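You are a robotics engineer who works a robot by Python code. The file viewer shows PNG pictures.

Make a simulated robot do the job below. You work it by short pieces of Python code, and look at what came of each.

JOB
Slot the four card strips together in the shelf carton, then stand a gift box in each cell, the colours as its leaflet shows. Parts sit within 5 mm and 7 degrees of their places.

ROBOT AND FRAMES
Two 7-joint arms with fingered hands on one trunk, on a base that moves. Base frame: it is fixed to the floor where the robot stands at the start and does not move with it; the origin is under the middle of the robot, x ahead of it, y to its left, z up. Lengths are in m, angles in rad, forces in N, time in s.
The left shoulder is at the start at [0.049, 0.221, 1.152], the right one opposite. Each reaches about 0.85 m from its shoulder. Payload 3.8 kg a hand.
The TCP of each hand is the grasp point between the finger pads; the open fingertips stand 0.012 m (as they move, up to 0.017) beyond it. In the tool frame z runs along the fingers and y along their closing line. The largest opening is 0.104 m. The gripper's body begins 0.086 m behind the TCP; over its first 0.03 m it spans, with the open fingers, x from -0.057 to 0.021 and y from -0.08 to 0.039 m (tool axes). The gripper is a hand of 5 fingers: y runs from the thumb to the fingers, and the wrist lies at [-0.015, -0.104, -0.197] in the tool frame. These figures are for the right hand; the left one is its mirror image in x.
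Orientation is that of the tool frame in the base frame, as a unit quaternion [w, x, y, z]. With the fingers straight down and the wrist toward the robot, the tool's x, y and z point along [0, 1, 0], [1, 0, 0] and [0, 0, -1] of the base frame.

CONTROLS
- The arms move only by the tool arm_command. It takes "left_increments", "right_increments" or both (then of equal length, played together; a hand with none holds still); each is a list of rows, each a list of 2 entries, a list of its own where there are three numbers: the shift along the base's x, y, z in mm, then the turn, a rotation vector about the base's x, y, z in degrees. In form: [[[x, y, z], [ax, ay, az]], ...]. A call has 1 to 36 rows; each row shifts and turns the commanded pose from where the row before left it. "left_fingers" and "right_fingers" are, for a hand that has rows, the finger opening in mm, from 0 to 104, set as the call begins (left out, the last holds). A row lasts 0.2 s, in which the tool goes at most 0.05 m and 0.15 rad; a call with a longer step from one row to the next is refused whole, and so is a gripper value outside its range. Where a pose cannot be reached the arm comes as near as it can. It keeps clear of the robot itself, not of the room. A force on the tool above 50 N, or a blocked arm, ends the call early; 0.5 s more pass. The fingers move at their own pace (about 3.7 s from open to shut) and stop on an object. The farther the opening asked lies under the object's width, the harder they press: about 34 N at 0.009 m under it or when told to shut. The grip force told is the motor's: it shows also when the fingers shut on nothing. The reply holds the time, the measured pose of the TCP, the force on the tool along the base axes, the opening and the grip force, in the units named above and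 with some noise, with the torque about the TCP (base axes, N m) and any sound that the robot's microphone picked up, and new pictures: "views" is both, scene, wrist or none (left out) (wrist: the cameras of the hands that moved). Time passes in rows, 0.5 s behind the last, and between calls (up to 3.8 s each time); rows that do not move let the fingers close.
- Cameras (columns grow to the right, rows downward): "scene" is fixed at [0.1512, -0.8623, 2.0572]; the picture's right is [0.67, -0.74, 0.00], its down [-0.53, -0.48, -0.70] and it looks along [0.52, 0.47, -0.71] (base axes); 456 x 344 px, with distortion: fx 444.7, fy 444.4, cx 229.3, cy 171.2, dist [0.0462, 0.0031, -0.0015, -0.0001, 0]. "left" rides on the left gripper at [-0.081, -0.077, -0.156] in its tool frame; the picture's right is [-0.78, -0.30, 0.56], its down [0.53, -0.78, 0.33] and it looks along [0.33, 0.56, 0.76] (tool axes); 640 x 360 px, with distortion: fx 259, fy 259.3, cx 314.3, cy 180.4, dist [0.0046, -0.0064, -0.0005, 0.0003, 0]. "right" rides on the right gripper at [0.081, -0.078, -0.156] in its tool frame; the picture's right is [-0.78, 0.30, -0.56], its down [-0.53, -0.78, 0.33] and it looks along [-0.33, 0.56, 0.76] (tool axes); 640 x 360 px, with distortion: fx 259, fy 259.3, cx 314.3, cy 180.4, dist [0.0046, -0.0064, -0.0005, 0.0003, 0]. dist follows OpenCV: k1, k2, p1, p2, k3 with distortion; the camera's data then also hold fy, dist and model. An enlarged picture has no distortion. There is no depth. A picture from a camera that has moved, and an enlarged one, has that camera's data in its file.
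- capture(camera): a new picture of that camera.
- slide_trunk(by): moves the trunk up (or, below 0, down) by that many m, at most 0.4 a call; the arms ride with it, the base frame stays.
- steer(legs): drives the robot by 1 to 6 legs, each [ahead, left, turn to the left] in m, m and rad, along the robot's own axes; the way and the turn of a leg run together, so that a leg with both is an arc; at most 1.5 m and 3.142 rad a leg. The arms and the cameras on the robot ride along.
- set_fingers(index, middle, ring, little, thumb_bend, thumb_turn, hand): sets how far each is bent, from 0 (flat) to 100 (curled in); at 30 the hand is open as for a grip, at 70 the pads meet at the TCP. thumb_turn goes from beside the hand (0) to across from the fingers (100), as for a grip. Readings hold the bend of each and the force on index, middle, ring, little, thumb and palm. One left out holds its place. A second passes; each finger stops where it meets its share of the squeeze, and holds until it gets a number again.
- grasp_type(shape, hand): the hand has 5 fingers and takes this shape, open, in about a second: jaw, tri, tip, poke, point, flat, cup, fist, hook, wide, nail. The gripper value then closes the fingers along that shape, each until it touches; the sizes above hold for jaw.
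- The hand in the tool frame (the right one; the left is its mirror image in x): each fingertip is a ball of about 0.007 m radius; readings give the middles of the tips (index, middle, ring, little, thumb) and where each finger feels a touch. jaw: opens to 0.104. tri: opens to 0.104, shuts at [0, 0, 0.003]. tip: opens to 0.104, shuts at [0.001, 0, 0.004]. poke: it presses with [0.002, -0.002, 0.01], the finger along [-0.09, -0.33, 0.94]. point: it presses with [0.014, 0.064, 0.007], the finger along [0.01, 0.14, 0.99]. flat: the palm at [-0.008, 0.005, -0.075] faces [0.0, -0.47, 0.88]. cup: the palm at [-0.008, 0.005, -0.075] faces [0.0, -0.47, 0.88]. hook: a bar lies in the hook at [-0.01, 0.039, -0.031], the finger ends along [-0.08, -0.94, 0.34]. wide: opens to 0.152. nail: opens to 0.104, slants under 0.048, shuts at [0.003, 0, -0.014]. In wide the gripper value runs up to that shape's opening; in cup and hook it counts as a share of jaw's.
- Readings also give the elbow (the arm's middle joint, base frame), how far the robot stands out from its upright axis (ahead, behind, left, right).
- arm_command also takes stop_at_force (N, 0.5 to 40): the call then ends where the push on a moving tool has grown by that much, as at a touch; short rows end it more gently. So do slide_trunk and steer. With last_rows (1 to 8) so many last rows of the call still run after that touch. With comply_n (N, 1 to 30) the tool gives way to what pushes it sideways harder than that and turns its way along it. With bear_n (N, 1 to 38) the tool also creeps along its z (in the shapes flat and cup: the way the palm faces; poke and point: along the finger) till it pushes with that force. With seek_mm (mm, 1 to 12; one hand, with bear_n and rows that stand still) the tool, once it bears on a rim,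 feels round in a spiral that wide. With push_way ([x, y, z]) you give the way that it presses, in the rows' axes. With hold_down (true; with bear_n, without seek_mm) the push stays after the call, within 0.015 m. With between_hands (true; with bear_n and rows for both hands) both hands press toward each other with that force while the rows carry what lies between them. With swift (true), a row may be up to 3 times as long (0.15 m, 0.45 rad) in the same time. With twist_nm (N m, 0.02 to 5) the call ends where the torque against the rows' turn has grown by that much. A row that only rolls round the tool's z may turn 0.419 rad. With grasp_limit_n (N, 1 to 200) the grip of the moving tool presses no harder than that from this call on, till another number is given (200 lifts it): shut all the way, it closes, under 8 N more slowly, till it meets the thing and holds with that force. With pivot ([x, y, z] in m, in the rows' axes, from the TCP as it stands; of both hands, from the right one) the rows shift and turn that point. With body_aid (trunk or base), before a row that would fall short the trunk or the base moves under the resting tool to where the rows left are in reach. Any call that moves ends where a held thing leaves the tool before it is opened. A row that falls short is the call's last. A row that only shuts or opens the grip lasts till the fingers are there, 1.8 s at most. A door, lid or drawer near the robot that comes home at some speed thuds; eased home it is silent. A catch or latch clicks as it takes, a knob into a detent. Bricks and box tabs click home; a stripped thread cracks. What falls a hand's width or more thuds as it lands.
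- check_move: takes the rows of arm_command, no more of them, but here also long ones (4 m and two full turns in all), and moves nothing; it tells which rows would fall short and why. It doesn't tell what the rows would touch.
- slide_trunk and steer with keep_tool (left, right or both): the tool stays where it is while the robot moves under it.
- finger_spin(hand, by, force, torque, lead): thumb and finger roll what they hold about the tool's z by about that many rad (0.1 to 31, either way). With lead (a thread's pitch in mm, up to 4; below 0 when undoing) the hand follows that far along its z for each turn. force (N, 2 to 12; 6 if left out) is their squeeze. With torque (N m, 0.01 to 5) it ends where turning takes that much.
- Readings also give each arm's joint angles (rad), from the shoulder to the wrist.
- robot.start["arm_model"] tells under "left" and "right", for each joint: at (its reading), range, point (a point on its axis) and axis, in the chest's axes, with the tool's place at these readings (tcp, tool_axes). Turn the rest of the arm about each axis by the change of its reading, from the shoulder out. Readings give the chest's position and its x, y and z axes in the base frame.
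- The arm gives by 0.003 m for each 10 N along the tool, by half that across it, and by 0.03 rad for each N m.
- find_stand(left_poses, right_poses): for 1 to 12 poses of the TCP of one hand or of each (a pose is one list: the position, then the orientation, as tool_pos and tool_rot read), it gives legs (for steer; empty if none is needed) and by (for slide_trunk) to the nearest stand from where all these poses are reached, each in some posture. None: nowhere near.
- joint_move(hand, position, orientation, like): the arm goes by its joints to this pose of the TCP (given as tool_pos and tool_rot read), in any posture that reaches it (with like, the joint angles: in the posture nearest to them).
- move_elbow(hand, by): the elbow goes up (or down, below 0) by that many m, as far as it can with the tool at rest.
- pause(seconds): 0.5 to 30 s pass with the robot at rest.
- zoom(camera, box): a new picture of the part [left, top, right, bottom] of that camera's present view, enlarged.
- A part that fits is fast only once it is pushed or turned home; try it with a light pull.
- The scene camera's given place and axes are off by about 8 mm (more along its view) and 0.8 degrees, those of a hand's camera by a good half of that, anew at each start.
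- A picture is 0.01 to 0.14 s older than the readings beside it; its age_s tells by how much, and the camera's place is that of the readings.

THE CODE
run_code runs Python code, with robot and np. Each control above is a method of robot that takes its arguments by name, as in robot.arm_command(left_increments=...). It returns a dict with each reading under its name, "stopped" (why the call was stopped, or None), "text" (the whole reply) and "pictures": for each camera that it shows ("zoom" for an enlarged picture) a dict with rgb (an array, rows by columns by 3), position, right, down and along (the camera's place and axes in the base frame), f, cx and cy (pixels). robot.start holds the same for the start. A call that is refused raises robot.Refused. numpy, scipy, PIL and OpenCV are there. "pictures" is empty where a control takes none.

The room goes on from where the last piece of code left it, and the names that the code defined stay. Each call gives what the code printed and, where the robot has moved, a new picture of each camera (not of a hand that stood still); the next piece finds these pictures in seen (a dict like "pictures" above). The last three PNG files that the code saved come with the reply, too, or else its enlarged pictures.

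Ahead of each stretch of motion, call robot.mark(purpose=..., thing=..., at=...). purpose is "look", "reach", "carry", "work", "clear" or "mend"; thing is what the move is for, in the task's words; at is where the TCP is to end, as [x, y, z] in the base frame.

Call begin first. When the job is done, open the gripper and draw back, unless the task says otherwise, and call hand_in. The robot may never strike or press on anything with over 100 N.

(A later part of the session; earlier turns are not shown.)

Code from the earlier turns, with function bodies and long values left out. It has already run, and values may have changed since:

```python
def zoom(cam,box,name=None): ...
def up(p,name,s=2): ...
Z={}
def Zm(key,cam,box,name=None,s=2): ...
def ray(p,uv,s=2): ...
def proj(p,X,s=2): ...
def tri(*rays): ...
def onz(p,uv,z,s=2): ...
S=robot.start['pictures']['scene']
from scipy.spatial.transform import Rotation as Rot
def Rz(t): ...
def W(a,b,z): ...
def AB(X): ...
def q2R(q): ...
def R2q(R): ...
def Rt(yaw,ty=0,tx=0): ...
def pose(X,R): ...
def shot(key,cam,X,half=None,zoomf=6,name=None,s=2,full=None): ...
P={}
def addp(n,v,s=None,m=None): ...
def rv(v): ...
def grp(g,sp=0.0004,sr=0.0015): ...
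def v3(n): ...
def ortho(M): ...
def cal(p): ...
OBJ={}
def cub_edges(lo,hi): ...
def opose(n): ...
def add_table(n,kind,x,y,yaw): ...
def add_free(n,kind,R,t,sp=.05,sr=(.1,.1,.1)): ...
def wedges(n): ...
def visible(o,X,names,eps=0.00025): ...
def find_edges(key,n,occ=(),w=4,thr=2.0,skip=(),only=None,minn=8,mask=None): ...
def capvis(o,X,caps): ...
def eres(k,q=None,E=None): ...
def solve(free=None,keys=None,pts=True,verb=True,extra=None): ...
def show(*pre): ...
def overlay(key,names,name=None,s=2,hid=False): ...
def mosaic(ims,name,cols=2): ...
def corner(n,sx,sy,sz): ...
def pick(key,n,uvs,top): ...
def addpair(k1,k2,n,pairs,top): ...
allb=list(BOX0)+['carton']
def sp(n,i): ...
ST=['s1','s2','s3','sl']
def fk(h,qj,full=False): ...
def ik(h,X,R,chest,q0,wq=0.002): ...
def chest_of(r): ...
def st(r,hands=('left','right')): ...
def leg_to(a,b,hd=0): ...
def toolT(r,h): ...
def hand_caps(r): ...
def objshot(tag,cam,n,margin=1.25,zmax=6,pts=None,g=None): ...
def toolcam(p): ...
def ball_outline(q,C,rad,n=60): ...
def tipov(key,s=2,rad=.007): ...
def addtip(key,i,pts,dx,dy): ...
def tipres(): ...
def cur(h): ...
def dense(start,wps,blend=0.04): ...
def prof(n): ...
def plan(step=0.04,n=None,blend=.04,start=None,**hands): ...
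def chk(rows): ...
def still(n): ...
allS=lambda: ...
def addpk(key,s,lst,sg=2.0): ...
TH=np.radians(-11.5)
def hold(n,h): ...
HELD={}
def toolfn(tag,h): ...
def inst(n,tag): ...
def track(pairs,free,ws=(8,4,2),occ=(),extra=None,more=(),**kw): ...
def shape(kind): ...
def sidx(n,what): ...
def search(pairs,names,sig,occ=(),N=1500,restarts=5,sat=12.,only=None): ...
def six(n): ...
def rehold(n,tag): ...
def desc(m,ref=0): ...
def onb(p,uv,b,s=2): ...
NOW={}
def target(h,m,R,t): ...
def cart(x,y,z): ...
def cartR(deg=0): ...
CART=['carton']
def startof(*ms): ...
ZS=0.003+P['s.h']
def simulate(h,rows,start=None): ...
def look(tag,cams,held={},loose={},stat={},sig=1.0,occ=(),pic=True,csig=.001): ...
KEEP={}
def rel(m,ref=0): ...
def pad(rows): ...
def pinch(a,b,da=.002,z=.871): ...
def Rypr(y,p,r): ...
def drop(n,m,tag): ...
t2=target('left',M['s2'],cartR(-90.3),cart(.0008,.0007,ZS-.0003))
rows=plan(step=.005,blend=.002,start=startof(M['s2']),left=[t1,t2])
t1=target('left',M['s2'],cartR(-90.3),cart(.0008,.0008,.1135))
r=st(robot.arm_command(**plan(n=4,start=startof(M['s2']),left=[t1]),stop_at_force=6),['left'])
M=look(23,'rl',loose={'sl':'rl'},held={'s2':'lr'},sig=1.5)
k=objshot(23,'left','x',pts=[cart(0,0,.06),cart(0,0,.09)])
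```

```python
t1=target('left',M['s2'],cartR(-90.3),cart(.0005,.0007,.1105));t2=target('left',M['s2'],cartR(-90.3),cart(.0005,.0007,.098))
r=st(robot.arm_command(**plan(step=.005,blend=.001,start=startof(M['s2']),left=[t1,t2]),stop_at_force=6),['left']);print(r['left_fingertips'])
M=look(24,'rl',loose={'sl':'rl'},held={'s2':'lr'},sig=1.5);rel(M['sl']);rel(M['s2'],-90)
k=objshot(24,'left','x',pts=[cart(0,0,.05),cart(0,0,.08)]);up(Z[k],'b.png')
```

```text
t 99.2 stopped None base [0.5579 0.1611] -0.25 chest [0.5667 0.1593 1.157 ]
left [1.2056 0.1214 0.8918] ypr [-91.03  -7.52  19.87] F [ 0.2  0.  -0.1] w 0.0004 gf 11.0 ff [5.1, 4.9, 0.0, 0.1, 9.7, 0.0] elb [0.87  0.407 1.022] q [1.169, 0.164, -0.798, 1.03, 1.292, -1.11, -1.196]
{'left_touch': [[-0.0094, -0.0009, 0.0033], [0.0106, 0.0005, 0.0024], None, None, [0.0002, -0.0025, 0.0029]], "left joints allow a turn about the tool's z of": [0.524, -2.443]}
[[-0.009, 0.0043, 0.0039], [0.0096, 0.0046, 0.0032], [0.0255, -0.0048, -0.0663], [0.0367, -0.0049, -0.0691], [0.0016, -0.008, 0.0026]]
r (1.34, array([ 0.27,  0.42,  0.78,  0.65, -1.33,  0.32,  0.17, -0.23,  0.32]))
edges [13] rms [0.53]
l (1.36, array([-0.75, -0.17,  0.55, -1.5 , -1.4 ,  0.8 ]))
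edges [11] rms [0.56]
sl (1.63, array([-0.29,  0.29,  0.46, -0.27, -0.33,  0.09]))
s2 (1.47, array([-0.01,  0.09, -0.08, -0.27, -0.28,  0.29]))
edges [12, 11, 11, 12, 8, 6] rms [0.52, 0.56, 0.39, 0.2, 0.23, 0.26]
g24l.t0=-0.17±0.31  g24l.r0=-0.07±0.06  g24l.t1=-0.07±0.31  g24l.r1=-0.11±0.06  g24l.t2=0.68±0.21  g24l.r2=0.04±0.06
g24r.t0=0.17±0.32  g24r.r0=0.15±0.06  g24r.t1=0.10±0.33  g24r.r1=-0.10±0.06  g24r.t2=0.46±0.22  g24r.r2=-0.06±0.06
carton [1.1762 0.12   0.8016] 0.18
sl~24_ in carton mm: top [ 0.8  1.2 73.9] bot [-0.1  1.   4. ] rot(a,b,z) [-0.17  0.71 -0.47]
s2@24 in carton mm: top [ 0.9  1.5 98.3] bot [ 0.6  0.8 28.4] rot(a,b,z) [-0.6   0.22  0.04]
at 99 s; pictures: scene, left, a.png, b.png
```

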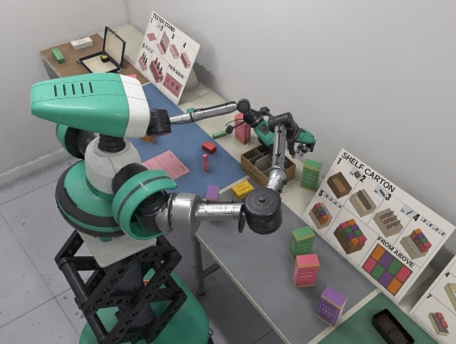

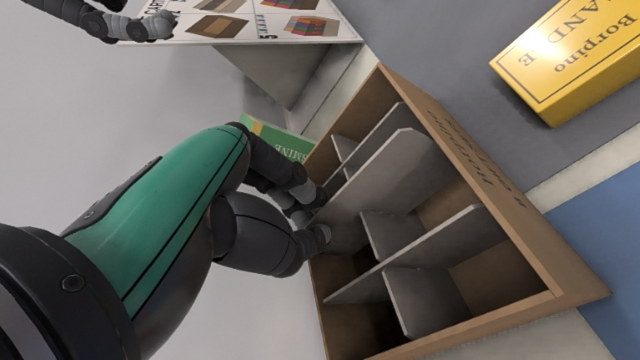

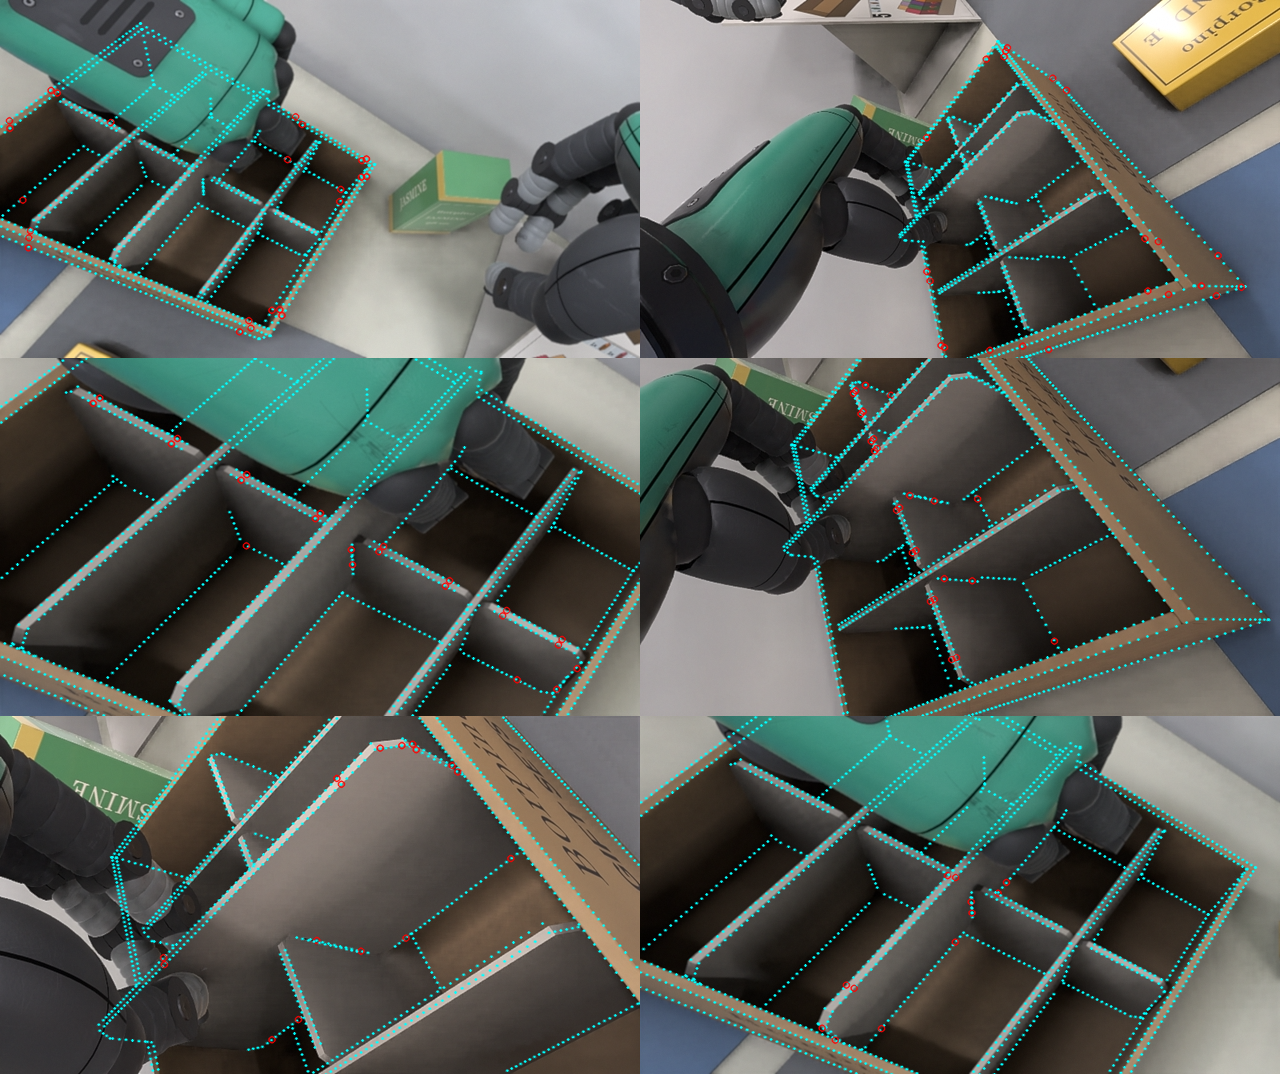

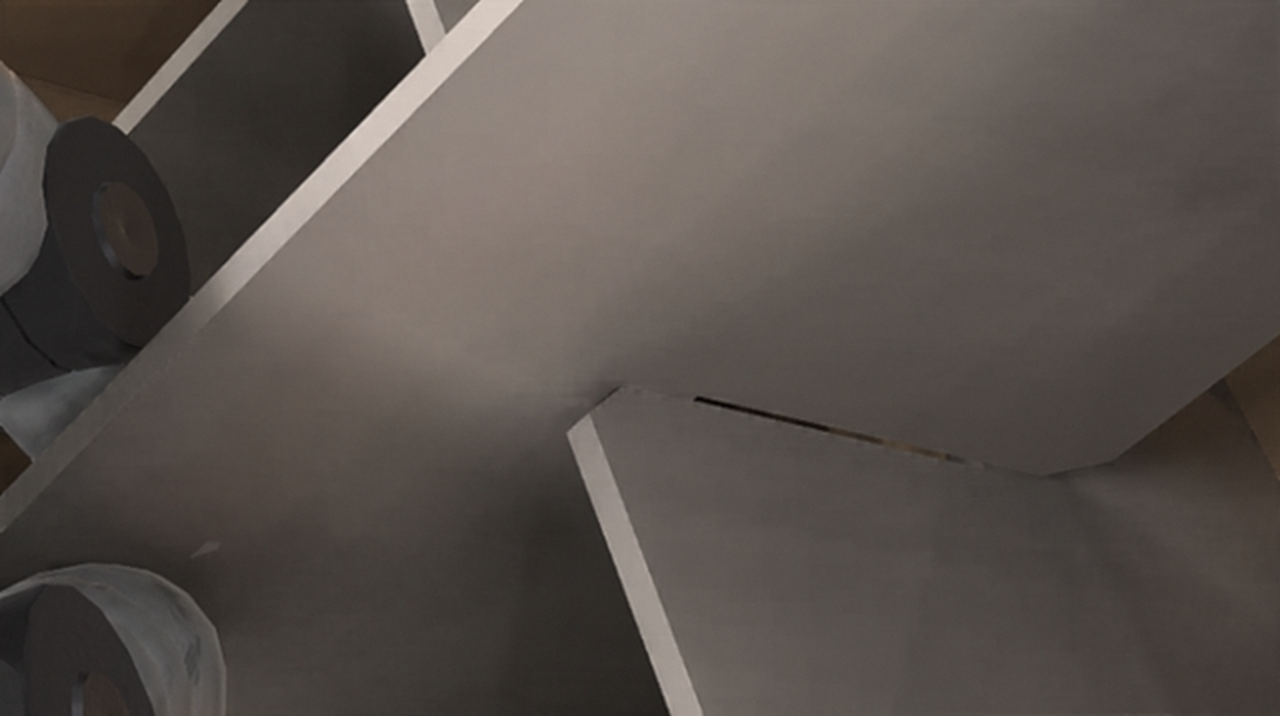

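```python
t2=target('left',M['s2'],cartR(-90.2),cart(.0005,.0008,ZS-.0003))
robot.mark(purpose='work',thing='third cross strip into the long strip',at=list(t2[0]))
r=st(robot.arm_command(**plan(step=.005,start=startof(M['s2']),left=[t2]),stop_at_force=6),['left'])
M=look(25,'rl',held={'s2':'lr'});rel(M['s2'],-90)
for n in allb[:-1]: print(n,AB(opose(n)[1]),np.degrees(P[n+'.yaw']-TH).round(1))
```

```text
t 100.9 stopped None base [0.5579 0.1611] -0.25 chest [0.5668 0.1594 1.157 ]
left [1.2045 0.1193 0.8659] ypr [-91.01  -7.26  20.18] F [-0.4  0.9  0. ] w 0.0004 gf 10.9 ff [5.0, 4.8, 0.1, 0.0, 9.7, 0.0] elb [0.863 0.403 1.013] q [1.14, 0.152, -0.805, 1.0, 1.281, -1.073, -1.232]
{'left_touch': [[-0.0087, -0.0009, 0.003], [0.0105, -0.0004, 0.0033], None, None, [-0.0004, -0.0014, 0.0028]], "left joints allow a turn about the tool's z of": [0.524, -2.269]}
r (1.45, array([-0.21,  0.08,  0.39,  0.95, -0.44, -0.17, -0.56, -0.08,  0.13]))
edges [12] rms [0.49]
l (1.28, array([-0.13, -0.16,  1.97, -0.95, -1.76,  0.96]))
edges [12] rms [0.7]
s2 (1.65, array([ 0.93, -0.34,  0.17, -0.77,  1.61, -1.05]))
edges [13, 11, 4, 3] rms [0.57, 0.77, 0.12, 0.58]
g25l.t0=0.18±0.32  g25l.r0=-0.08±0.06  g25l.t1=-0.05±0.32  g25l.r1=-0.07±0.07  g25l.t2=0.41±0.23  g25l.r2=0.03±0.07
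g25r.t0=-0.08±0.33  g25r.r0=0.13±0.06  g25r.t1=0.06±0.33  g25r.r1=-0.03±0.06  g25r.t2=0.55±0.23  g25r.r2=-0.01±0.07
carton [1.1756 0.1198 0.8016] 0.21
s2@25 in carton mm: top [ 0.4  0.4 73. ] bot [0.  2.6 3.1] rot(a,b,z) [ 1.84  0.28 -0.95]
amberL [0.8366 0.9717 0.8016] 91.0
amberM [0.8962 0.5938 0.8016] 113.8
irisN [0.8827 0.0751 0.8016] 45.8
roseB [1.2217 0.3417 0.8016] 93.8
jasB [ 1.2596 -0.0338  0.8016] 118.3
jasR [ 1.0155 -0.2424  0.8016] -15.5
roseR [ 0.9545 -0.3263  0.8016] -30.5
irisR [ 0.9291 -0.4589  0.8016] 104.6
at 101 s; pictures: scene, left, a.png
```

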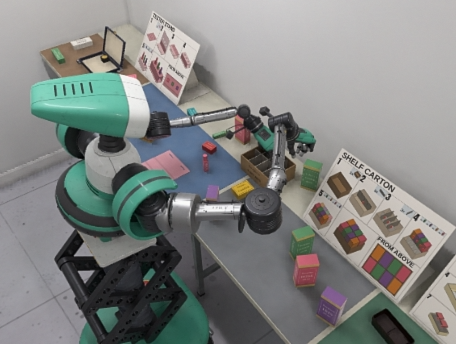

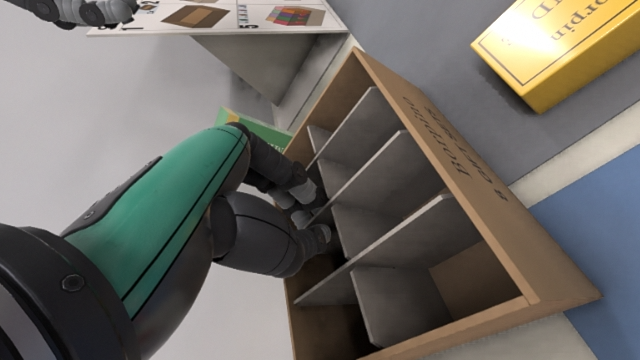

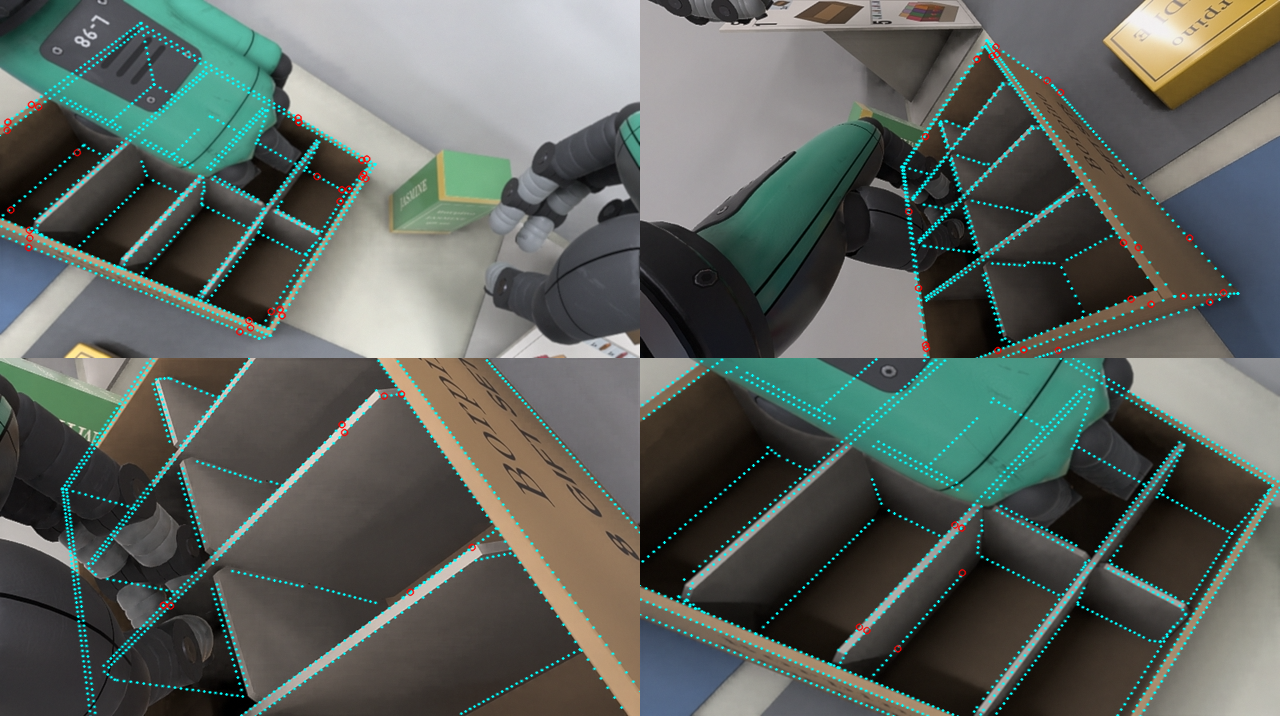

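```python
drop('s2','s2@24',25);P[NOW['s2']+'.t2']=P['zt']+.073
s=open('look2.py').read().replace("else: add_free(M[n],OBJ[n]['kind'],R,t,.002,(.02,.02,.03))","""elif OBJ[n]['kind']=='box': add_free(M[n],'box',Rz(np.arctan2(R[1,0],R[0,0])),[t[0],t[1],P['zt']+.003],[.002,.002,.002],(.01,.01,.03))
        else: add_free(M[n],OBJ[n]['kind'],Rz(np.arctan2(R[1,0],R[0,0])),[t[0],t[1],P['zt']+.073],[.002,.002,.0002],(.001,.012,.03))""").replace("sg=[.001]*3+([.012,.025,.02] if n in held else [.005,.012,.015])","sg=[.001]*3+[.012,.02,.02] if n in held else [.001,.001,.0002,.002,.008,.015]")
open('look2.py','w').write(s);kp=KEEP;exec(s);KEEP=kp
Sq=cal(S);print('leaflet top',onb(Sq,(1028,446),-0.131,3),onb(Sq,(600,133),0.722,3))
BH=P['box.h']
def grip(n,h,kind,tilt,depth=.015):
    R,t=opose(NOW.get(n,n));y=np.degrees(np.arctan2(R[1,0],R[0,0])-TH)-(90 if kind=='W' else 0);y=(y+90)%180-90
    Rg=Rt(y,tilt if h=='left' else -tilt);return t+[0,0,BH-depth]-Rg@[0,0,.0035],Rg
Xl=cur('left')[1]
robot.mark(purpose='clear',thing='third cross strip',at=list(Xl+[0,0,.125]))
r=st(robot.arm_command(left_increments=still(2),left_fingers=12),['left'])
r=st(robot.arm_command(**plan(step=.03,left=[(Xl+[0,0,.125],None)])),['left'])
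M=look(26,'rl',loose={n:'rl' for n in ST},sig=1.3);rel(M['sl']);[rel(M[n],-90) for n in ST[:3]]
G,Rg=grip('amberL','left','W',20,.019)
out=[(W(1.15,.33,1.01),Rt(-70,20)),(G+W(.02,-.06,.11),Rg),(G+[0,0,.07],Rg),(G+[0,0,.04],None)]
t=chk(plan(n=36,left=out+[(G,None),(G+[0,0,.16],None),(W(1.2,.25,1.06),Rt(-90,20)),(W(1.209,.183,.91),None)]))
```

```text
leaflet top [ 1.2755 -0.131   1.0614] [1.2717 0.722  1.0704]
t 102.6 stopped None base [0.5579 0.1611] -0.25 chest [0.5668 0.1593 1.157 ]
left [1.2045 0.1192 0.866 ] ypr [-90.98  -7.16  20.05] F [0.1 0.2 0.1] w 0.0111 gf 0.1 ff [0.0, 0.0, 0.1, 0.1, 0.0, 0.0] elb [0.863 0.403 1.013] q [1.14, 0.152, -0.805, 1.0, 1.281, -1.075, -1.232]
{'left_mean force': [-0.12, 0.17, 0.14], 'right_mean force': [0.06, -0.11, -0.12], "left joints allow a turn about the tool's z of": [0.524, -2.269]}
t 104.1 stopped None base [0.5579 0.1611] -0.25 chest [0.5667 0.1593 1.157 ]
left [1.2043 0.1196 0.991 ] ypr [-90.98  -7.16  20.05] F [-0.1 -0.  -0.5] w 0.011 gf 0.1 ff [0.0, 0.0, 0.0, 0.0, 0.1, 0.0] elb [0.883 0.406 1.062] q [1.316, 0.159, -0.752, 1.082, 1.285, -1.26, -1.065]
{"left joints allow a turn about the tool's z of": [0.524, -2.967]}
r (1.28, array([-0.3 , -0.12,  1.23,  1.06, -1.  ,  0.26,  0.27, -0.24, -0.15]))
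edges [13] rms [0.64]
l (1.45, array([ 0.34, -1.14,  2.48, -1.19, -0.46,  0.89]))
edges [14] rms [0.39]
s1 (2.08, array([-0.51, -0.44,  0.16, -1.1 ,  0.06,  0.05]))
s2 (2.15, array([-0.68, -1.27, -0.42, -1.11,  0.07, -1.43]))
s3 (1.87, array([-0.38, -0.41, -0.65, -1.35,  1.52,  0.13]))
sl (2.16, array([-0.21, -0.48,  0.75, -0.45,  1.22,  0.13]))
edges [13, 14, 6, 8, 3, 5, 3, 5, 14, 13] rms [0.57, 0.38, 0.42, 0.19, 0.28, 0.23, 0.29, 0.15, 0.23, 0.15]
g26l.t0=-0.02±0.31  g26l.r0=-0.09±0.05  g26l.t1=-0.51±0.30  g26l.r1=-0.21±0.05  g26l.t2=1.22±0.20  g26l.r2=0.04±0.06
g26r.t0=-0.03±0.32  g26r.r0=0.04±0.05  g26r.t1=0.63±0.31  g26r.r1=-0.14±0.05  g26r.t2=0.64±0.21  g26r.r2=-0.01±0.06
carton [1.1762 0.12   0.8016] 0.1
sl~26_ in carton mm: top [ 1.   0.3 73. ] bot [0.3 0.3 3.1] rot(a,b,z) [ 0.01  0.56 -0.24]
s1~26_ in carton mm: top [ 0.4 42.  73.1] bot [ 0.4 41.8  3.2] rot(a,b,z) [-0.16  0.03 -0.8 ]
s2~26_ in carton mm: top [ 0.3 -0.  72.9] bot [ 0.2 -0.2  3. ] rot(a,b,z) [-0.13  0.04 -1.5 ]
s3~26_ in carton mm: top [  0.  -41.9  72.9] bot [  0.  -41.1   3. ] rot(a,b,z) [ 0.62  0.01 -0.34]
36 rows: every row is in reach
left fingertips at the last pose, as now bent (base frame): [[1.212, -0.074, 0.903], [1.229, -0.077, 0.909], [1.228, -0.056, 0.971], [1.236, -0.057, 0.98], [1.226, -0.049, 0.907]]
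at 104 s; pictures: scene, left, a.png
```

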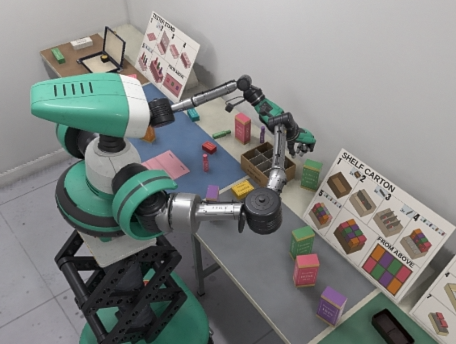

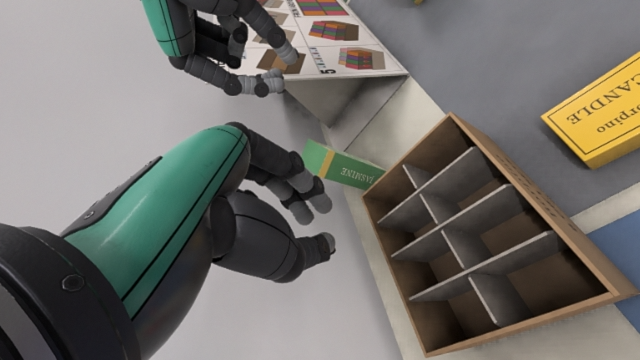

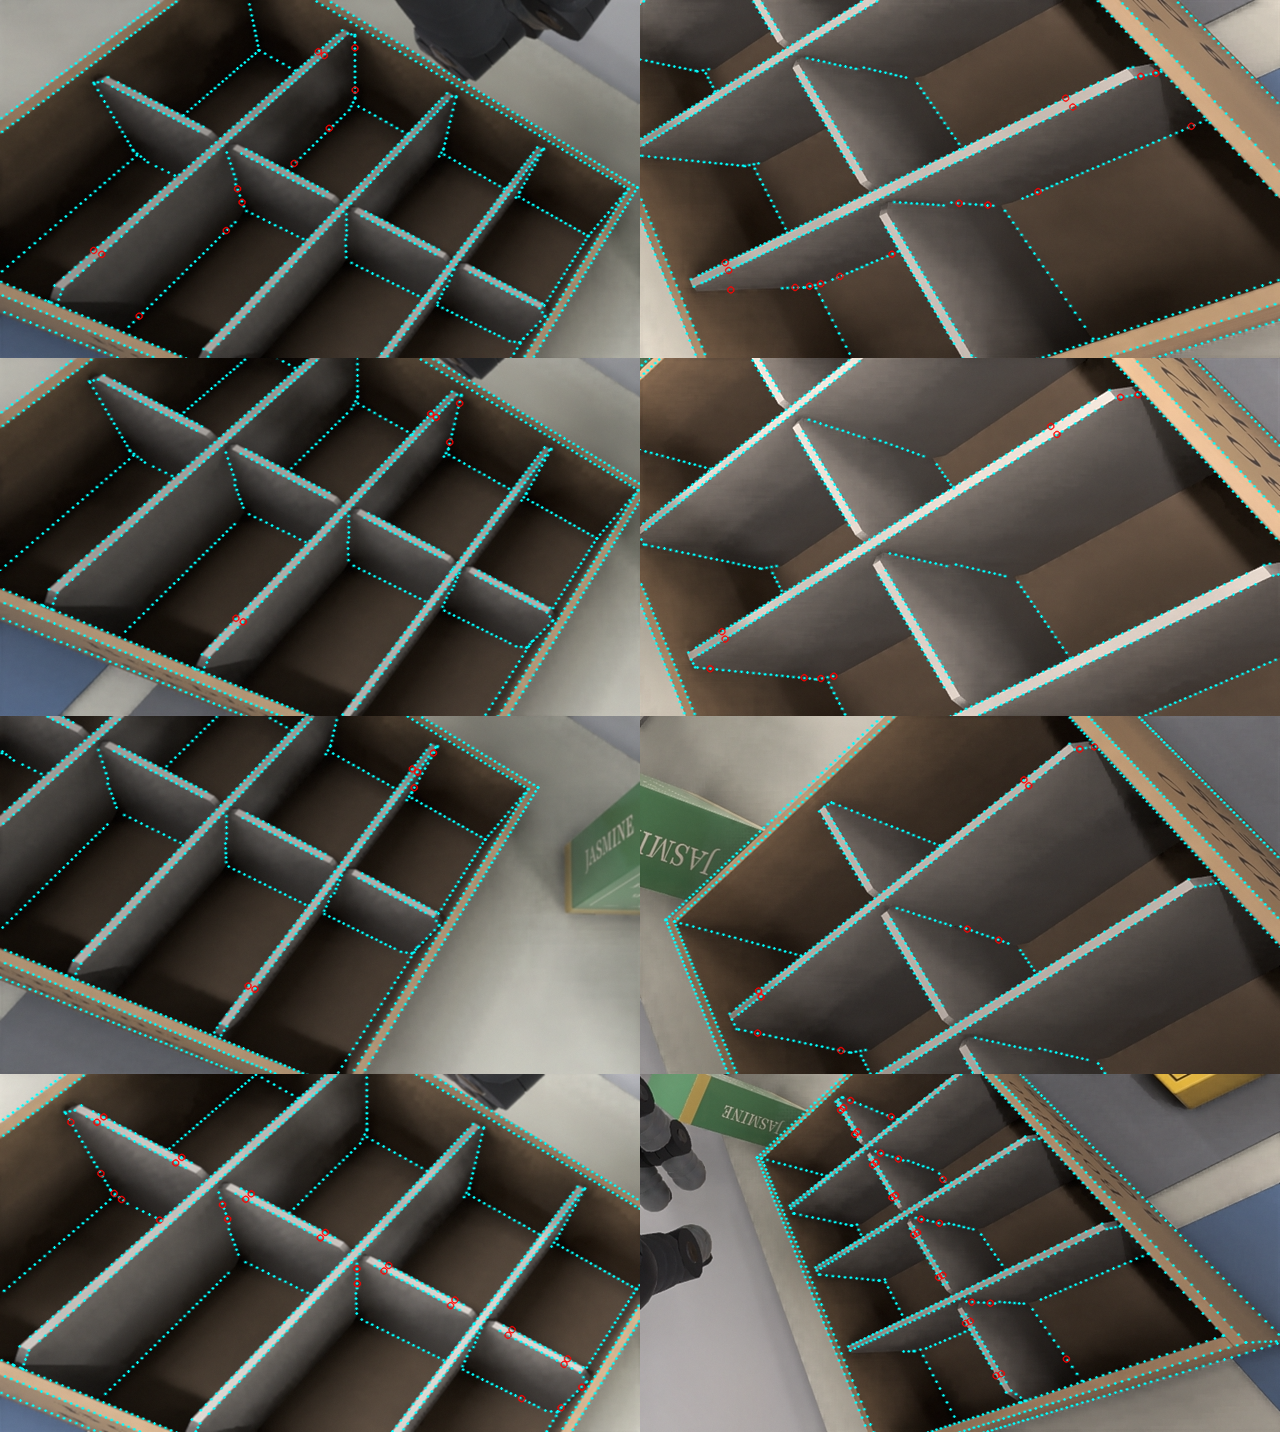

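```python
Gr,Rr=grip('jasB','right','W',18,.018)
robot.mark(purpose='reach',thing='orange gift box and green gift box',at=list(G))
rl=plan(left=out)['left_increments'];rr=plan(n=14,right=[(Gr+[0,0,.08],Rr),(Gr+[0,0,.042],None)])['right_increments']
rows=pad(dict(left_increments=rl,right_increments=still(6)+rr));t=chk(rows)
if t.startswith('every'):
    r=st(robot.arm_command(**rows,left_fingers=56,right_fingers=56))
    NOW['amberL']='amberL';NOW['jasB']='jasB'
    M=look(27,'',loose={'amberL':'l','jasB':'r'});desc(M['amberL'],91);desc(M['jasB'],118.3)
```

```text
27 rows: every row is in reach
left fingertips at the last pose, as now bent (base frame): [[1.025, 0.774, 0.941], [1.029, 0.791, 0.948], [1.008, 0.789, 1.009], [1.009, 0.797, 1.019], [1.0, 0.787, 0.945]]
right fingertips at the last pose, as now bent (base frame): [[1.237, -0.271, 0.943], [1.242, -0.287, 0.949], [1.222, -0.29, 1.01], [1.222, -0.299, 1.02], [1.213, -0.287, 0.947]]
t 110.0 stopped None base [0.5579 0.1611] -0.25 chest [0.5667 0.1596 1.157 ]
left [0.8386 0.9696 0.9462] ypr [ 0.48  0.13 19.96] F [0.1 0.1 0.1] w 0.0549 gf 0.0 ff [0.0, 0.0, 0.0, 0.1, 0.1, 0.0] elb [0.538 0.66  1.202] q [1.15, 1.965, -1.393, 1.157, 2.302, -0.707, -1.152]
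right [ 1.2585 -0.0326  0.9508] ypr [ 28.47  -0.12 -17.95] F [-0.7 -0.1  0.1] w 0.0551 gf 0.0 ff [0.0, 0.1, 0.0, 0.0, 0.1, 0.1] elb [ 0.863 -0.211  1.159] q [1.747, 0.621, -1.665, 1.25, 1.204, -0.916, 0.178]
{"left joints allow a turn about the tool's z of": [0.698, -0.524], "right joints allow a turn about the tool's z of": [1.745, -0.873]}
amberL (1.23, array([-0.58,  0.64, -0.1 , -0.62]))
jasB (1.1, array([-0.77, -1.38, -0.3 ,  1.64]))
edges [9, 9] rms [0.61, 0.52]
g27l.t0=0.00±0.40  g27l.r0=-0.01±0.05  g27l.t1=0.00±0.40  g27l.r1=0.04±0.04  g27l.t2=-0.33±0.19  g27l.r2=-0.00±0.09
g27r.t0=0.00±0.40  g27r.r0=-0.04±0.05  g27r.t1=0.00±0.40  g27r.r1=-0.04±0.05  g27r.t2=0.96±0.20  g27r.r2=0.00±0.09
amberL~27_ top [0.8357 0.9723 0.9232] bot [0.8357 0.9723 0.8016] rot(a,b,z) [ 0.    0.   -0.19]
jasB~27_ top [ 1.2591 -0.0357  0.9232] bot [ 1.2591 -0.0357  0.8016] rot(a,b,z) [ 0.    0.   -0.15]
at 110 s; pictures: scene, right, left, a.png
```

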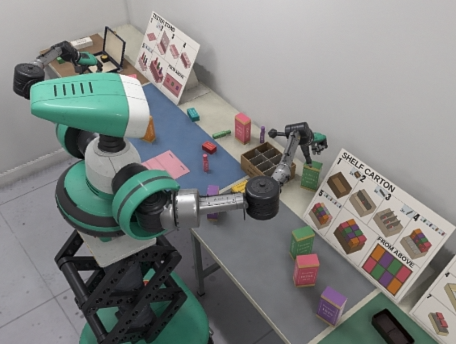

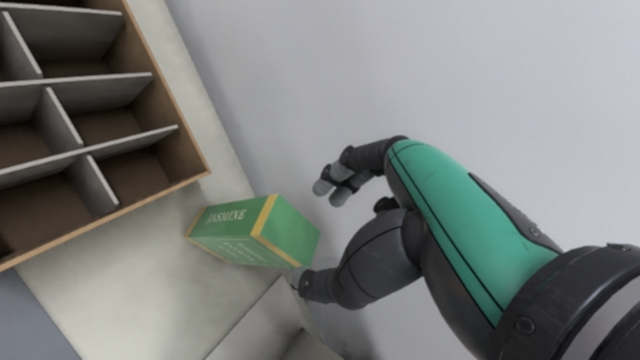

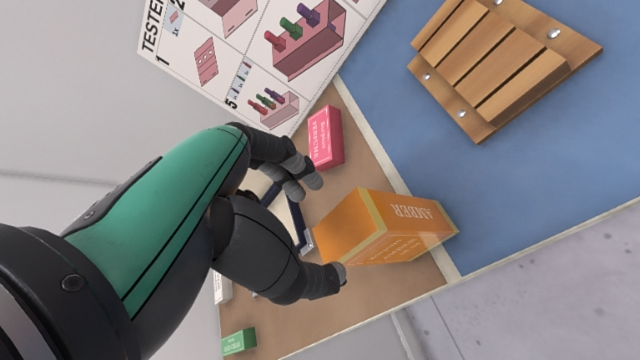

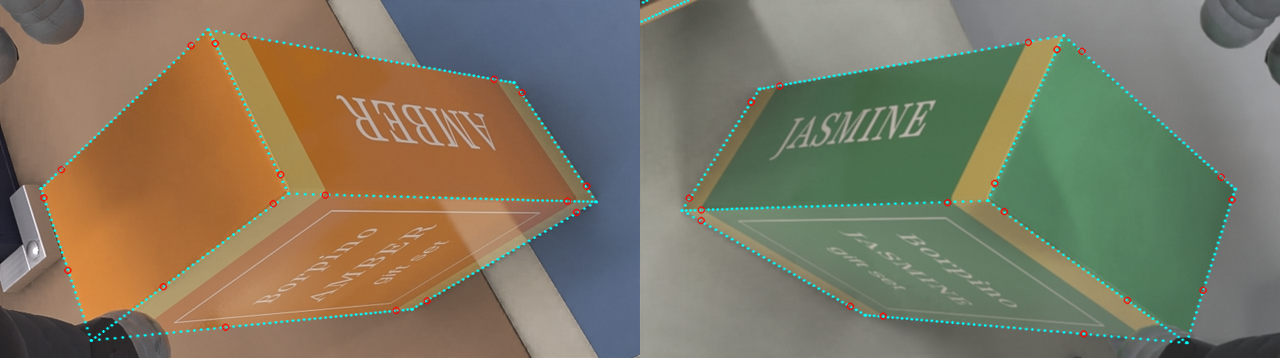

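```python
def hold(n,h):
    R,t=opose(NOW.pop(n,n));Rt_,tt=cur(h);HELD[n]=h
    OBJ[n+'@']=dict(kind=OBJ[n]['kind'],mode='free',R=Rt_.T@R);x=(t-tt)@Rt_
    for i in range(3):addp(f'{n}@.t{i}',x[i],.003);addp(f'{n}@.r{i}',0,.08)
G,Rg=grip('amberL','left','W',20,.019);Gr,Rr=grip('jasB','right','W',18,.018)
rows=plan(step=.014,blend=.008,left=[(G+[0,0,.025],Rg),(G,None)],right=[(Gr+[0,0,.025],Rr),(Gr,None)])
r=st(robot.arm_command(**rows))
if max(r['left_finger forces']+r['right_finger forces'])<1:
    r=st(robot.arm_command(left_increments=still(2),right_increments=still(2),left_fingers=20,right_fingers=20,grasp_limit_n=14))
    print(r['left_fingertips'],r['right_fingertips'])
```

```text
t 111.3 stopped None base [0.5579 0.1612] -0.25 chest [0.5667 0.1595 1.157 ]
left [0.8352 0.9705 0.9075] ypr [ 0.9   0.13 19.86] F [-0.7  0.6 -0.3] w 0.0549 gf 0.1 ff [0.0, 0.0, 0.1, 0.1, 0.0, 0.1] elb [0.539 0.665 1.189] q [1.203, 1.934, -1.524, 1.148, 2.361, -0.63, -1.21]
right [ 1.2586 -0.0342  0.9081] ypr [ 28.47  -0.12 -17.95] F [-0.3 -0.2  0.3] w 0.0551 gf 0.1 ff [0.0, 0.0, 0.0, 0.0, 0.0, 0.1] elb [ 0.864 -0.207  1.14 ] q [1.676, 0.616, -1.676, 1.234, 1.15, -0.852, 0.206]
{"left joints allow a turn about the tool's z of": [0.698, -0.524], "right joints allow a turn about the tool's z of": [1.745, -0.873]}
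t 112.8 stopped None base [0.5579 0.1611] -0.25 chest [0.5667 0.1597 1.157 ]
left [0.8352 0.9706 0.9074] ypr [ 0.9   0.13 19.86] F [ 0.3 -0.5 -0.7] w 0.0324 gf 13.9 ff [6.8, 6.1, 0.0, 0.0, 12.9, 0.0] elb [0.539 0.665 1.189] q [1.203, 1.934, -1.524, 1.148, 2.361, -0.628, -1.21]
right [ 1.2586 -0.0339  0.9081] ypr [ 28.47  -0.12 -17.95] F [-0.3 -0.5  0.1] w 0.0311 gf 14.0 ff [6.5, 6.3, 0.0, 0.0, 12.7, 0.0] elb [ 0.864 -0.207  1.14 ] q [1.676, 0.616, -1.676, 1.234, 1.15, -0.852, 0.208]
{'left_mean force': [0.2, -0.02, 0.14], 'left_touch': [[-0.008, 0.0183, 0.0043], [0.0092, 0.0178, 0.0037], None, None, [0.0, -0.0191, 0.003]], 'right_mean force': [0.16, 0.14, 0.34], 'right_touch': [[0.0094, 0.0165, 0.0036], [-0.008, 0.0175, 0.0037], None, None, [0.0001, -0.0188, 0.0026]], "left joints allow a turn about the tool's z of": [0.698, -0.524], "right joints allow a turn about the tool's z of": [1.745, -0.873]}
[[-0.0084, 0.0216, 0.0045], [0.0091, 0.0217, 0.0042], [0.024, -0.0074, -0.0623], [0.0362, -0.0067, -0.0669], [-0.0001, -0.0235, 0.0029]] [[0.0091, 0.0221, 0.0039], [-0.009, 0.0214, 0.0043], [-0.024, -0.007, -0.0621], [-0.0355, -0.0079, -0.0663], [-0.0001, -0.0236, 0.0033]]
at 113 s; pictures: scene, right, left
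```

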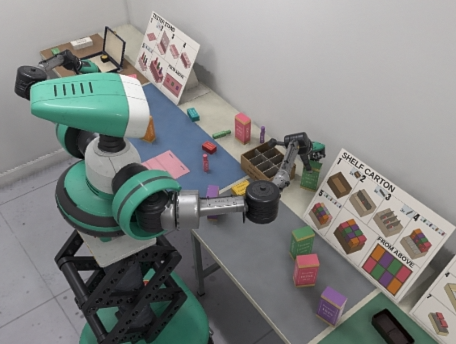

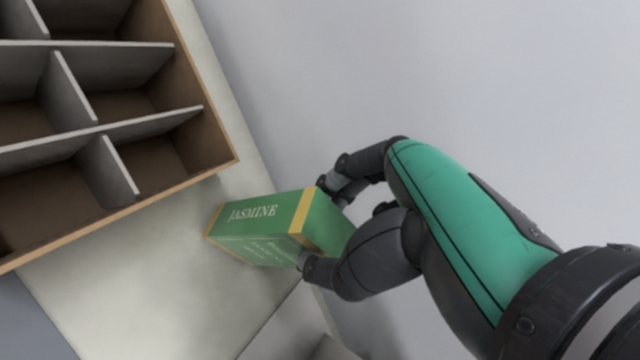

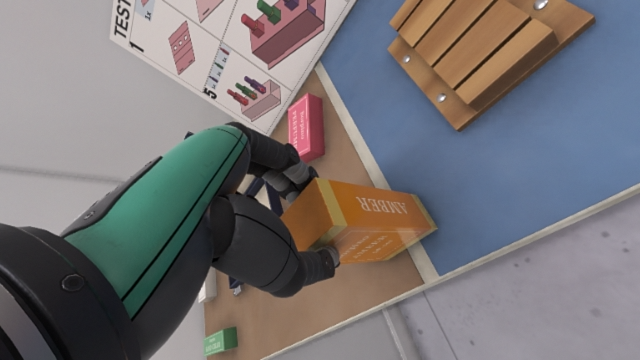

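```python
src7=r'''
BL,BW=.0613,.0365
def cellinfo(row,col):
    Rc,tc=opose(CART[0])
    def line(n):
        R,t=opose(NOW[n]);return (t-tc)@Rc,Rc.T@R[:,1]
    def sb(n,a):
        p,d=line(n);return p[1]+d[1]/d[0]*(a-p[0])
    def sa(b):
        p,d=line('sl');return p[0]+d[0]/d[1]*(b-p[1])
    ia,ib=P['c.a']/2-P['c.t']+.0001,P['c.b']/2-P['c.t'];s=1 if row=='back' else -1;aa=s*np.array([.003,.063]);ns=[None,'s1','s2','s3',None]
    hi=np.array([ib if ns[col-1] is None else sb(ns[col-1],a)-.001 for a in aa]);lo=np.array([-ib if ns[col] is None else sb(ns[col],a)+.001 for a in aa])
    mid=(hi+lo)/2;b=mid.mean();yaw=np.arctan((mid[1]-mid[0])/(aa[1]-aa[0]))*.7;a0=sa(b)+s*.001;a1=s*ia+.0002
    return dict(a=(a0+a1)/2,b=b,yaw=yaw,ca=abs(a1-a0)-BL,cb=(hi-lo).min()-BW,s=s)
def boxpose(ci,zc,ea=0,eb=0,sb=1,ta=0,tb=0):
    Rc,tc=opose(CART[0]);s=ci['s'];Ry=Rz(ci['yaw']);R=Ry@rv([0,s*np.radians(ta),0])@rv([-sb*np.radians(tb),0,0])
    c=np.array([ci['a'],ci['b'],zc])+Ry@[s*(BL/2+ea),sb*(BW/2+eb),0]
    return Rc@R,tc+Rc@(c-R@[s*BL/2,sb*BW/2,0])
def tool_for(n,R,t,ydir):
    o=OBJ[n+'@'];par=o.get('par',n+'@');Ri=o['R']@rv(v3(par+'.r'));ti=v3(par+'.t')
    Rh=max([R@Ri.T,R@Rz(np.pi)@Ri.T],key=lambda Q:Q[:,1]@W(*ydir,0));return (t-Rh@ti,Rh)
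def hover(n,J,zc=.087):
    ci=cellinfo(J['row'],J['col']);return tool_for(n,*boxpose(ci,zc,ci['ca']/2-.002,ci['cb']/2-.002 if J['tb'] else 0,J['sb'],J['ta'],J['tb']),J['y'])
def rows_through(h,start,wps):
    R,X=start;out=[]
    for (X2,R2),k in wps:
        d=1000*(X2-X)/k;w=Rot.from_matrix(R2@R.T).as_rotvec(degrees=True)/k;out+=[[d.round(3).tolist(),w.round(4).tolist()]]*k;R,X=R2,X2
    return {h+'_increments':out}
def entry(n,J,zend):
    ci=cellinfo(J['row'],J['col']);print({k:round(float(v*(57.3 if k=='yaw' else 1000)),2) for k,v in ci.items()})
    sb,ta,tb=J['sb'],J['ta'],J['tb'];A=ci['ca']/2;B=ci['cb']/2 if tb else 0;db=.002 if tb else 0;outer=(J['col'],sb) in((1,1),(4,-1))
    f=lambda *a:tool_for(n,*boxpose(ci,*a),J['y'])
    w=[(f(.079,A-.002,B-db,sb,ta,tb),2),(f(.074,A-.002,B-db,sb,ta,tb),2),(f(.072,A-.0002,B-(.1 if outer else 1)*db,sb,ta,tb),1),(f(.0707,A-.0002,B-.1*db,sb,ta,tb),1),
       (f(.066,A-.0004,B-.4*db,sb,ta*.7,tb*.7),2),(f(.060,0,0,sb,0,0),3)]
    if zend<.06:w.append((f(zend,0,0,sb,0,0),int(np.ceil((.06-zend)/.005))))
    return w
'''
open('box.py','w').write(src7);exec(src7)
for row in('back','front'):
    for col in(1,2,3,4):print(row,col,{k:round(float(v*(57.3 if k=='yaw' else 1000)),2) for k,v in cellinfo(row,col).items()})
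hold('amberL','left');hold('jasB','right')
JB={'jasB':dict(row='back',col=3,sb=1,ta=3,tb=6,y=(0,1)),'amberL':dict(row='back',col=1,sb=1,ta=3,tb=4,y=(0,-1))}
Hr=hover('jasB',JB['jasB']);Xr=cur('right')[1];Xl=cur('left')[1];print(AB(Hr[0]))
robot.mark(purpose='carry',thing='green gift box and orange gift box',at=list(Hr[0]-[0,0,.087]))
rl=plan(blend=.05,left=[(Xl+[0,0,.16],None),(W(1.15,.42,1.07),Rt(-90,20))]);rr=plan(step=.028,blend=.02,right=[(Xr+[0,0,.115],None),(Hr[0]+[0,0,.025],Hr[1]),Hr])
rows=pad({**rl,**rr});t=chk(rows)
if t.startswith('every'):
    r=st(robot.arm_command(**rows))
    M=look(28,'rl',held={'jasB':'rl','amberL':'l'},sig=1.3);rel(M['jasB']);rel(M['amberL'])
```

```text
back 1 {'a': 33.72, 'b': 62.7, 'yaw': -0.28, 'ca': 1.59, 'cb': 3.36, 's': 1000.0}
back 2 {'a': 33.63, 'b': 20.34, 'yaw': -0.8, 'ca': 1.77, 'cb': 3.56, 's': 1000.0}
back 3 {'a': 33.54, 'b': -21.47, 'yaw': -0.64, 'ca': 1.95, 'cb': 2.09, 's': 1000.0}
back 4 {'a': 33.45, 'b': -62.95, 'yaw': -0.12, 'ca': 2.13, 'cb': 3.09, 's': 1000.0}
front 1 {'a': -32.25, 'b': 63.15, 'yaw': -0.28, 'ca': 3.75, 'cb': 2.44, 's': -1000.0}
front 2 {'a': -32.33, 'b': 21.67, 'yaw': -0.8, 'ca': 3.57, 'cb': 2.75, 's': -1000.0}
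front 3 {'a': -32.42, 'b': -20.41, 'yaw': -0.64, 'ca': 3.39, 'cb': 3.43, 's': -1000.0}
front 4 {'a': -32.51, 'b': -62.76, 'yaw': -0.12, 'ca': 3.21, 'cb': 3.48, 's': -1000.0}
[1.2131 0.1097 0.9981]
23 rows: every row is in reach
left fingertips at the last pose, as now bent (base frame): [[1.2, 0.161, 1.064], [1.216, 0.158, 1.07], [1.214, 0.188, 1.137], [1.222, 0.186, 1.146], [1.216, 0.205, 1.068]]
right fingertips at the last pose, as now bent (base frame): [[1.206, -0.112, 0.989], [1.223, -0.115, 0.994], [1.218, -0.135, 1.064], [1.227, -0.138, 1.072], [1.205, -0.158, 0.997]]
t 118.0 stopped None base [0.5579 0.1611] -0.25 chest [0.5668 0.1592 1.159 ]
left [1.1504 0.4178 1.0701] ypr [-89.85  -0.16  20.51] F [ 0.4  0.1 -0.2] w 0.0317 gf 14.4 ff [6.4, 6.2, 0.1, 0.0, 12.5, 0.1] elb [0.815 0.579 1.098] q [1.34, 0.815, -0.642, 1.358, 1.646, -1.585, -1.237]
right [1.2119 0.1102 0.9981] ypr [ 89.93   6.17 -14.73] F [-0.3  0.8  0.7] w 0.031 gf 14.4 ff [7.0, 5.9, 0.0, 0.0, 12.7, 0.0] elb [ 0.893 -0.132  1.156] q [1.698, 0.34, -1.37, 0.951, 1.784, -1.239, -1.098]
{'left_touch': [[-0.0089, 0.0178, 0.0042], [0.0099, 0.0174, 0.0037], None, None, [0.0001, -0.0187, 0.0032]], 'right_touch': [[0.0099, 0.0166, 0.0039], [-0.0084, 0.0174, 0.0038], None, None, [0.0008, -0.0188, 0.0032]], "left joints allow a turn about the tool's z of": [1.92, -2.618], "right joints allow a turn about the tool's z of": [3.142, -0.349]}
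r (1.39, array([-0.38, -0.68,  1.68,  0.86, -2.14,  0.77, -0.41, -0.05,  0.15]))
edges [14] rms [0.56]
l (1.55, array([-0.51, -0.49,  0.75, -0.96, -2.4 , -0.93]))
edges [11] rms [0.45]
jasB (1.33, array([ 2.2 , -0.38,  0.86, -0.51, -0.41, -0.27]))
amberL (1.21, array([ 0.66, -0.26,  1.21,  0.1 , -0.02,  0.12]))
edges [14, 11, 7, 7, 8] rms [0.55, 0.51, 0.62, 0.57, 0.47]
g28l.t0=0.02±0.35  g28l.r0=-0.12±0.04  g28l.t1=-0.11±0.33  g28l.r1=-0.09±0.05  g28l.t2=0.51±0.30  g28l.r2=0.00±0.05
g28r.t0=-0.01±0.34  g28r.r0=0.08±0.06  g28r.t1=0.06±0.33  g28r.r1=-0.24±0.06  g28r.t2=0.94±0.19  g28r.r2=-0.00±0.06
carton [1.1761 0.1203 0.8016] 0.14
jasB@28 in carton mm: top [ 36.8 -10.5 210.9] bot [ 29.  -22.3  90.1] rot(a,b,z) [-5.62  3.66 -1.21]
amberL@28 in carton mm: top [-22.8 297.1 282.6] bot [-21.1 296.5 161. ] rot(a,b,z) [-0.29 -0.81 -0.03]
at 118 s; pictures: scene, right, left, a.png
```

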